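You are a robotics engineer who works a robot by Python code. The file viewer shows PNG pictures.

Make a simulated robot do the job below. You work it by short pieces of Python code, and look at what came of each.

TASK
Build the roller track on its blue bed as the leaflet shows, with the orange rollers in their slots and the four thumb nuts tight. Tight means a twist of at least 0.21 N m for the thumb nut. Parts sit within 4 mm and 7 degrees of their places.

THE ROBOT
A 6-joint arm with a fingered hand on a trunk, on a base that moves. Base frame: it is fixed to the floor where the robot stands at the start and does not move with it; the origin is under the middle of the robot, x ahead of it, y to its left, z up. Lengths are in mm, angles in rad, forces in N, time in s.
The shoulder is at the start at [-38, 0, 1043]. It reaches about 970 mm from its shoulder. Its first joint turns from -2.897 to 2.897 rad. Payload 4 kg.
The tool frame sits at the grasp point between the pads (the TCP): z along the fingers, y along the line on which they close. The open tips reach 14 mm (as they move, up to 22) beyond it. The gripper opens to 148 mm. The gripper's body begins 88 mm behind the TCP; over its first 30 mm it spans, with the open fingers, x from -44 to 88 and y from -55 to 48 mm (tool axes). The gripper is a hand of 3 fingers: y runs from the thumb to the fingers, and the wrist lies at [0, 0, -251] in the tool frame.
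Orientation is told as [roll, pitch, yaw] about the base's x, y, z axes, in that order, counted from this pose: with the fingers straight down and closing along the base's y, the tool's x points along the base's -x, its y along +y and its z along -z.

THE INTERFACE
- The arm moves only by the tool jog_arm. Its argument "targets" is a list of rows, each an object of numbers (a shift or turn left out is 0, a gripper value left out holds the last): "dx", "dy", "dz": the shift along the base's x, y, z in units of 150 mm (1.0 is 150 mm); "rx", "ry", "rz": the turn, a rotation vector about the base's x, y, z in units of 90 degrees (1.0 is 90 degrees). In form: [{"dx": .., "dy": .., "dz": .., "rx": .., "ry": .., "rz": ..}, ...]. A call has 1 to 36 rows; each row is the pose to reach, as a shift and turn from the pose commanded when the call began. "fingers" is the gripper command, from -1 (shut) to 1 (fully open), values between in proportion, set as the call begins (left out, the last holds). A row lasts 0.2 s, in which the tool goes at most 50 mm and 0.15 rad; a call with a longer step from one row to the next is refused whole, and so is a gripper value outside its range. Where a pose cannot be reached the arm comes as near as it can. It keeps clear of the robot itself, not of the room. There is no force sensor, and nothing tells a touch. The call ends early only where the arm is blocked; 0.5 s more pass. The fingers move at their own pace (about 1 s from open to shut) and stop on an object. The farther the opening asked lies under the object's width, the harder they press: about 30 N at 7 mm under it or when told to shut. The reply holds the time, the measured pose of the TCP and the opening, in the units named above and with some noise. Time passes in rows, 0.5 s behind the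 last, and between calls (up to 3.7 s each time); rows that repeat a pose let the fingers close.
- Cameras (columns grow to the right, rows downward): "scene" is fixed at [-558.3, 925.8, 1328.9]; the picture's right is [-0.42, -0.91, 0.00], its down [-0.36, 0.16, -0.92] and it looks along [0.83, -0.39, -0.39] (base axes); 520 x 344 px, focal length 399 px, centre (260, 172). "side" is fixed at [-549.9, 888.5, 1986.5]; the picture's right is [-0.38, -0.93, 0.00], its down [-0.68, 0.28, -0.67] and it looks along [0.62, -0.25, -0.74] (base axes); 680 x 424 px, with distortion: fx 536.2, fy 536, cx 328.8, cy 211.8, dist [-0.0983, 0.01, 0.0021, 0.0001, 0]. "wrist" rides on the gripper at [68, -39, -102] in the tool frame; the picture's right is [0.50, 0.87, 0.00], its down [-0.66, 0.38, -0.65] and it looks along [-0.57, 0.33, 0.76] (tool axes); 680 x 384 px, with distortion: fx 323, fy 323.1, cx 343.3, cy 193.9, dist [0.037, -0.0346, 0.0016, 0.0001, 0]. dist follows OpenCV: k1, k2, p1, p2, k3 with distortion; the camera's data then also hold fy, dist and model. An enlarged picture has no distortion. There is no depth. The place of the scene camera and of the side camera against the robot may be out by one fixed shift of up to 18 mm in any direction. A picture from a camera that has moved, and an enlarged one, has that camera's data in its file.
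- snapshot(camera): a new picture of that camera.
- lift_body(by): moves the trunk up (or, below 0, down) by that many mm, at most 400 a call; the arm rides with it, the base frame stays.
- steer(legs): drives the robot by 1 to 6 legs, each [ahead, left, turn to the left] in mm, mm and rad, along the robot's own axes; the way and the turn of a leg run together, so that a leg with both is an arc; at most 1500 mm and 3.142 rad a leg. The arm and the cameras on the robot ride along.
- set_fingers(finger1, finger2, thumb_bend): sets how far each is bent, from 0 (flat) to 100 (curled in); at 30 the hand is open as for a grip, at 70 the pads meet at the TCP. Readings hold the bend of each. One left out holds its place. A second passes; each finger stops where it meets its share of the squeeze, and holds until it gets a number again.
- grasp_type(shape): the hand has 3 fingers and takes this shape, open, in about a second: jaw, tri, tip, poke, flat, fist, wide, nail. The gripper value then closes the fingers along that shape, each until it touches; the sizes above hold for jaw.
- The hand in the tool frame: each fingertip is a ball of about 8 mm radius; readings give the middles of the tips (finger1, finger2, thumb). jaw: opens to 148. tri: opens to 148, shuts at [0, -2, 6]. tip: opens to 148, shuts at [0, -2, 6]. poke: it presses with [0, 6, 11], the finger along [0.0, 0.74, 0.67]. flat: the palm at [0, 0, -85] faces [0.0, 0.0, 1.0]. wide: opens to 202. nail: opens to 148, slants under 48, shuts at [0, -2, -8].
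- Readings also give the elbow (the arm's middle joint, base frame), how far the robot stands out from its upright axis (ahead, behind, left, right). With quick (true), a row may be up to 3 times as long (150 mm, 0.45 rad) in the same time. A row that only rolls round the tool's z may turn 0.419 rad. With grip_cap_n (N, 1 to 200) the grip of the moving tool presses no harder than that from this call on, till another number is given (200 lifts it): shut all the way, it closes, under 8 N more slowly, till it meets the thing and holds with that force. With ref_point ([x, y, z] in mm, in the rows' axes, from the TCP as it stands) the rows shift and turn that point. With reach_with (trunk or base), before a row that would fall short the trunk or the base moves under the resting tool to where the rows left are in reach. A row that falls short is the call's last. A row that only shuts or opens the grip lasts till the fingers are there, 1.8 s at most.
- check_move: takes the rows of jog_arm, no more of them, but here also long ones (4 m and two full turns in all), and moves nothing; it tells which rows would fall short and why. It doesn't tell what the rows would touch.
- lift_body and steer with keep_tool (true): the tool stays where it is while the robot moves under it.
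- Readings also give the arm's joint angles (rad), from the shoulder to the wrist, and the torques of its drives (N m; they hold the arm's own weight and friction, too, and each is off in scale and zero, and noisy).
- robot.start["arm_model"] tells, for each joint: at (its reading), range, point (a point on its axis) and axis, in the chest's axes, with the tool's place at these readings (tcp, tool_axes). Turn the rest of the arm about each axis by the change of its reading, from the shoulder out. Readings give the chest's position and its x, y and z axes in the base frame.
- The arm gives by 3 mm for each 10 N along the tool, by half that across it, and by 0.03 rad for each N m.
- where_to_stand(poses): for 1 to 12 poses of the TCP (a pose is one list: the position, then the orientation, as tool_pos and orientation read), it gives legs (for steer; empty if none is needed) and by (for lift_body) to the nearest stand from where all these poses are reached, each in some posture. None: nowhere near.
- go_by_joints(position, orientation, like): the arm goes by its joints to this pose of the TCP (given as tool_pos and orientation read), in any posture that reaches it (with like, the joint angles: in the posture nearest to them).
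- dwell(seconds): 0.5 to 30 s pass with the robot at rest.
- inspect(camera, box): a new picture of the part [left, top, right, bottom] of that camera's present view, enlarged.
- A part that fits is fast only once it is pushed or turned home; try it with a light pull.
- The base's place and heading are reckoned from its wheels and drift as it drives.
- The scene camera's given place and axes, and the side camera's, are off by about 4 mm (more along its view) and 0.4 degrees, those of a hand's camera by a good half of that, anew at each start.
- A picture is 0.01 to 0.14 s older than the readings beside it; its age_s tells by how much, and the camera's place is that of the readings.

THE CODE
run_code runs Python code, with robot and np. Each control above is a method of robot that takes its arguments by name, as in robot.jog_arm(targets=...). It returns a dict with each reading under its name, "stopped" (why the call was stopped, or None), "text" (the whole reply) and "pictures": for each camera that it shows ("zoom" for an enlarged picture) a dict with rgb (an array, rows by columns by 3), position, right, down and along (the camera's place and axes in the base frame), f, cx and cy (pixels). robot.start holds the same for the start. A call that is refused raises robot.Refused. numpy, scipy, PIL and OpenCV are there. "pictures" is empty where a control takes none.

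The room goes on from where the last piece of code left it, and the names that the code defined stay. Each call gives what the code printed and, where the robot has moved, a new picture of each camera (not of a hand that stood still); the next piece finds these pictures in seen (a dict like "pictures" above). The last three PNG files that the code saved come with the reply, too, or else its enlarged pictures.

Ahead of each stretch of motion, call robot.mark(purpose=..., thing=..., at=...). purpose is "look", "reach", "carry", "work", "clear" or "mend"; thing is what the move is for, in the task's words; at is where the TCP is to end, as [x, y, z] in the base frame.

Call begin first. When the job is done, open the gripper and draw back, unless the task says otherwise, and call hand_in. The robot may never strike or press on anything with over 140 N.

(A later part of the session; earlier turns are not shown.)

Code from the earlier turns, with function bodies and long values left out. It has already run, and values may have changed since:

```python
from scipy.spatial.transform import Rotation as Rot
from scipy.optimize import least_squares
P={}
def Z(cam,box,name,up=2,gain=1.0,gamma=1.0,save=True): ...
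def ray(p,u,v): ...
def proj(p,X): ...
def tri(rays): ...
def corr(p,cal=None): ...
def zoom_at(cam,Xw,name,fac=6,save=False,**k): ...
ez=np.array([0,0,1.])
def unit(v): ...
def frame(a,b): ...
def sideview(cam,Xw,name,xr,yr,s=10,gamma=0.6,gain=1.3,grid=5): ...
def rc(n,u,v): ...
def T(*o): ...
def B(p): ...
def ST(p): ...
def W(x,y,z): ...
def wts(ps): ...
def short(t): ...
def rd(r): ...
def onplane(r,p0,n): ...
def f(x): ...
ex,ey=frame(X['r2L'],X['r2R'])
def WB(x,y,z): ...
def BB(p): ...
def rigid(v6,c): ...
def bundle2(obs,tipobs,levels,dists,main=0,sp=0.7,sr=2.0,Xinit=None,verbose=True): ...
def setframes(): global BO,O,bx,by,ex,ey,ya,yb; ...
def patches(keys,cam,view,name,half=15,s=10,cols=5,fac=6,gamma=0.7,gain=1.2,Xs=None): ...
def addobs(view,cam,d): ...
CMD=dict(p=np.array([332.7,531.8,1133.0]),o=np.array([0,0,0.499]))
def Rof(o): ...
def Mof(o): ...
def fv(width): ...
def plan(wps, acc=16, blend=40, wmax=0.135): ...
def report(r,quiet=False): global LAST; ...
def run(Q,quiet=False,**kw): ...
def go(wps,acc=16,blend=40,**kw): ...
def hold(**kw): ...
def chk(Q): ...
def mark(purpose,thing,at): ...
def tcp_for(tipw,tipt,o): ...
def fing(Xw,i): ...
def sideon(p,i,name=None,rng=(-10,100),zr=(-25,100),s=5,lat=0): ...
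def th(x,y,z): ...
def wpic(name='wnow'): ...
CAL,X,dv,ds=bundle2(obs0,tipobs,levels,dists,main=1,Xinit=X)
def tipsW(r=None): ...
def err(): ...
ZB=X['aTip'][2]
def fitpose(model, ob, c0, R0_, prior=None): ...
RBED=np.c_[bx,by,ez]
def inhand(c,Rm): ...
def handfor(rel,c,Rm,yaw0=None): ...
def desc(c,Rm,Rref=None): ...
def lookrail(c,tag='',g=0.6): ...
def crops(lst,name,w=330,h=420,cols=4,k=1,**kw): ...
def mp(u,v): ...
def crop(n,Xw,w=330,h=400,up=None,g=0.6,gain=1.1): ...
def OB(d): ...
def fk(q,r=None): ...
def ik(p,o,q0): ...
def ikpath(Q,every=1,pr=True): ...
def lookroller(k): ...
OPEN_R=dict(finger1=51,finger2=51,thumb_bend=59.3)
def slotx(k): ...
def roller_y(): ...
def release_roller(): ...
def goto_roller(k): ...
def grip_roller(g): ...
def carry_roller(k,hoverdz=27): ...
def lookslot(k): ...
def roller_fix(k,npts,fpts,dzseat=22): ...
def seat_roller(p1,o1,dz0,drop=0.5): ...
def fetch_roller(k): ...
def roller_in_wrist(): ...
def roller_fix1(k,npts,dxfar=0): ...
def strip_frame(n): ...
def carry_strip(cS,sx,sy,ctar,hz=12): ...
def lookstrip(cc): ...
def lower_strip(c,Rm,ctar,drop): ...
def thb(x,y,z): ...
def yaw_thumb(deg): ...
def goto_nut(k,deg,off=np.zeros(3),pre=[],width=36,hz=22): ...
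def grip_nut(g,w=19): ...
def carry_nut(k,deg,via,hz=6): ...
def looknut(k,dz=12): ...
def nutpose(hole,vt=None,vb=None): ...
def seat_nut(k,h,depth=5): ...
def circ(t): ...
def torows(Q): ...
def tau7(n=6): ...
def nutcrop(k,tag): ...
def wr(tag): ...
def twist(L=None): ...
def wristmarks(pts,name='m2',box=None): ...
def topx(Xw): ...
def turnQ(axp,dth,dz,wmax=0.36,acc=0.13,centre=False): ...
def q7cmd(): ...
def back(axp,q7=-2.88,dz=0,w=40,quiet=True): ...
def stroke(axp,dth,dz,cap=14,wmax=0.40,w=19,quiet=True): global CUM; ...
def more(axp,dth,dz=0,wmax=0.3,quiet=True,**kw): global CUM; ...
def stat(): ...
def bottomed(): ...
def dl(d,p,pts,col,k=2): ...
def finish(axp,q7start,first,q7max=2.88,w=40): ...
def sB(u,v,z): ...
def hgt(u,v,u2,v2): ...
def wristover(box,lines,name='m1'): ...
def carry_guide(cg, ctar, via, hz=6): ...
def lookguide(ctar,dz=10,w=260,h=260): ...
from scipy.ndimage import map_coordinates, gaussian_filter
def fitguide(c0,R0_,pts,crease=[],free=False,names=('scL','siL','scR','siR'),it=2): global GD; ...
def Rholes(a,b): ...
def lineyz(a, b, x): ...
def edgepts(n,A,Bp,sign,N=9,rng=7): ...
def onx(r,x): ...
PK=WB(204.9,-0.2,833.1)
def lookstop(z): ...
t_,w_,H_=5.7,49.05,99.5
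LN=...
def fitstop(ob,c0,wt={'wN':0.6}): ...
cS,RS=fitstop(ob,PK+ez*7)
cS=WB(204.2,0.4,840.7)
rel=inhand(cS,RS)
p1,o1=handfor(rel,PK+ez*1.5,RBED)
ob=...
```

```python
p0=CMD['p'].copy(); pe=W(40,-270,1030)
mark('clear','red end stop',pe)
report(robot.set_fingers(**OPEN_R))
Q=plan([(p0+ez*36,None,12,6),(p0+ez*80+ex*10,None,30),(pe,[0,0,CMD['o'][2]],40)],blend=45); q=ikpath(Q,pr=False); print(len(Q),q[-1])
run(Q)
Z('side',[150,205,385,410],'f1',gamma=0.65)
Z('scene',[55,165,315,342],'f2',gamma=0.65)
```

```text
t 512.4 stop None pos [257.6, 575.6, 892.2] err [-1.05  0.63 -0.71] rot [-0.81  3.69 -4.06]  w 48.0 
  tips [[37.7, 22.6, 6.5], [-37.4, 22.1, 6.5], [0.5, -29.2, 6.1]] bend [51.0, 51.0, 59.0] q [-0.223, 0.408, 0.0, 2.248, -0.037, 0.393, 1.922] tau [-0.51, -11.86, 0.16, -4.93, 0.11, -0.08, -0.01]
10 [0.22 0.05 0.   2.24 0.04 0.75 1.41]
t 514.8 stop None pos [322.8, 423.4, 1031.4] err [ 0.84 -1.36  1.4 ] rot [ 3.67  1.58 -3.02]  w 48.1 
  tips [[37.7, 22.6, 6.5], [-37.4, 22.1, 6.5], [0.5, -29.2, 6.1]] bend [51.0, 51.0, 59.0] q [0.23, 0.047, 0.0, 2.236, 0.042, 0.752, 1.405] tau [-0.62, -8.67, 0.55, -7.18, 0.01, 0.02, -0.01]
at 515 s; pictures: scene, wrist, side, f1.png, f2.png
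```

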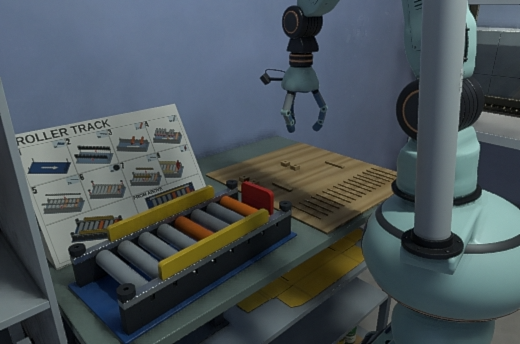

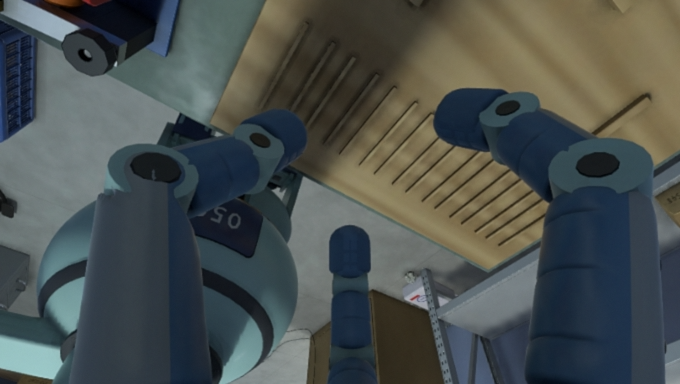

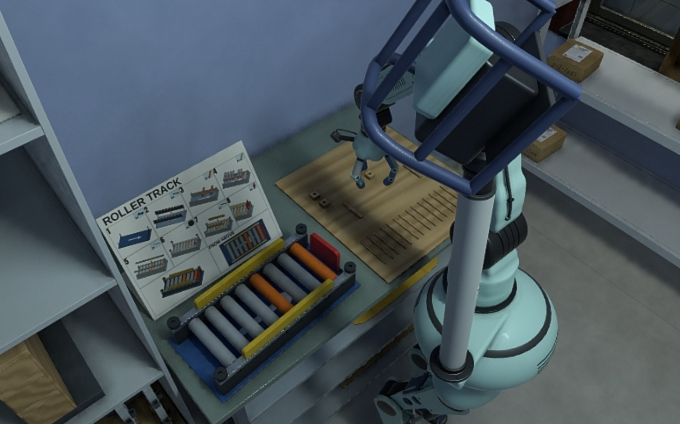

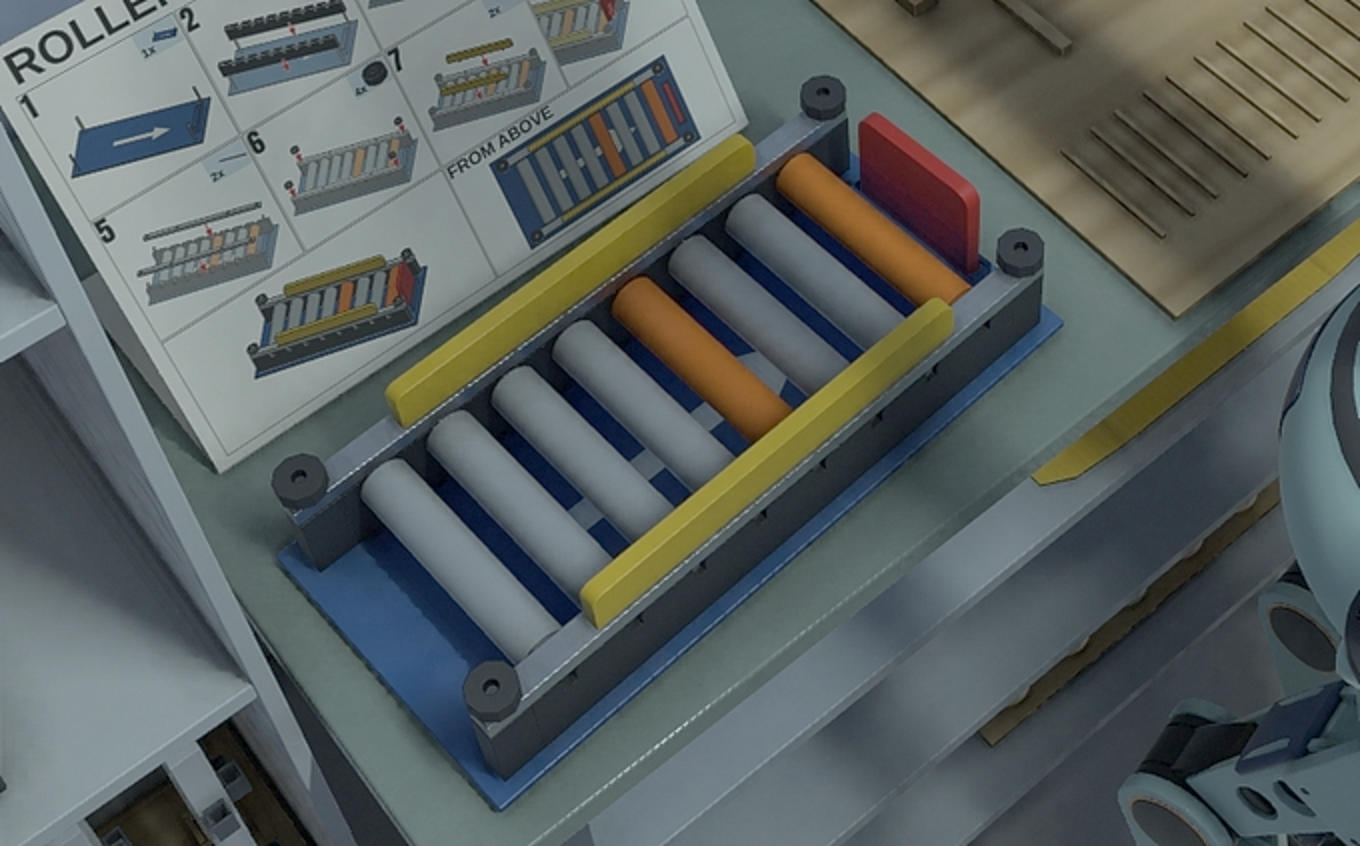

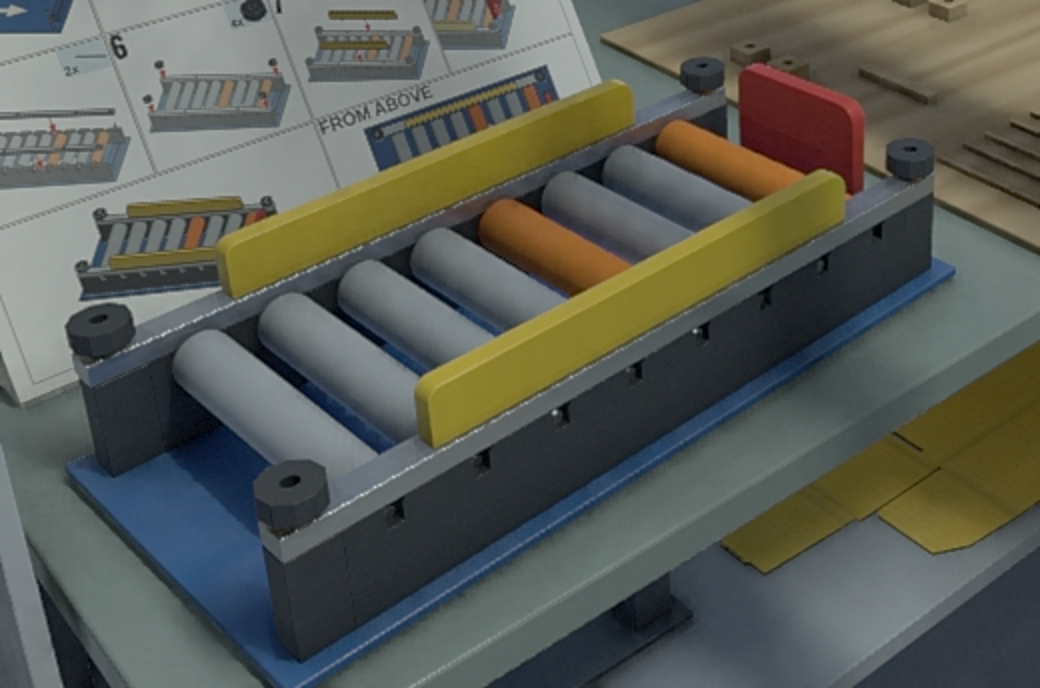

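```python
L=[]
for cam in['scene','side']:
    for k in['tFL','tFR','tNL','tNR']:
        zoom_at(cam,X[k],cam[:2]+k); L.append((cam[:2]+k,X[k]-ez*4))
crops(L,'m1',w=340,h=300,k=1,cols=4,g=0.55,gain=1.2)
for k in['tFL','tFR','tNL','tNR']:
    rs=[]
    for c_ in['sc','si']:
        p=P[c_+k]; u,v=proj(corr(p),X[k]+ez*5)[0]; a=gaussian_filter(p['rgb'].astype(float).mean(2),0.8)
        s=p['f']/np.linalg.norm(X[k]-corr(p)['position']); yy,xx=np.mgrid[:a.shape[0],:a.shape[1]]
        m=((xx+0.5-u)/(6*s))**2+((yy+0.5-v)/((3.2 if c_=='sc' else 5.3)*s))**2<1
        bg=np.percentile(a[m],80); wgt=m*(a<bg*0.72); rs.append(ray(corr(p),(xx*wgt).sum()/wgt.sum()+0.5,(yy*wgt).sum()/wgt.sum()+0.5))
    print(k,BB(tri(rs)[0]))
```

```text
tFL [-204.8    91.21  893.12]
tFR [205.33  89.89 893.62]
tNL [-204.62  -88.88  892.75]
tNR [205.8  -89.93 893.26]
at 515 s; pictures: m1.png
```

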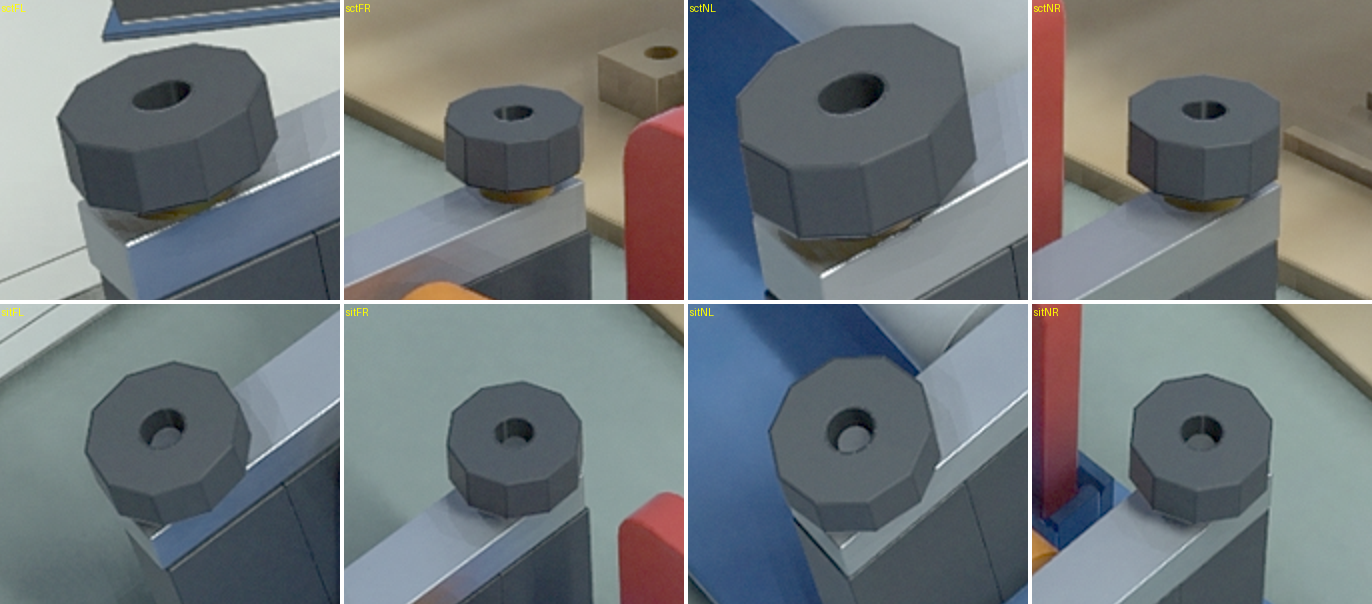

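Request:
hand_in()

```text
Handed in.
```

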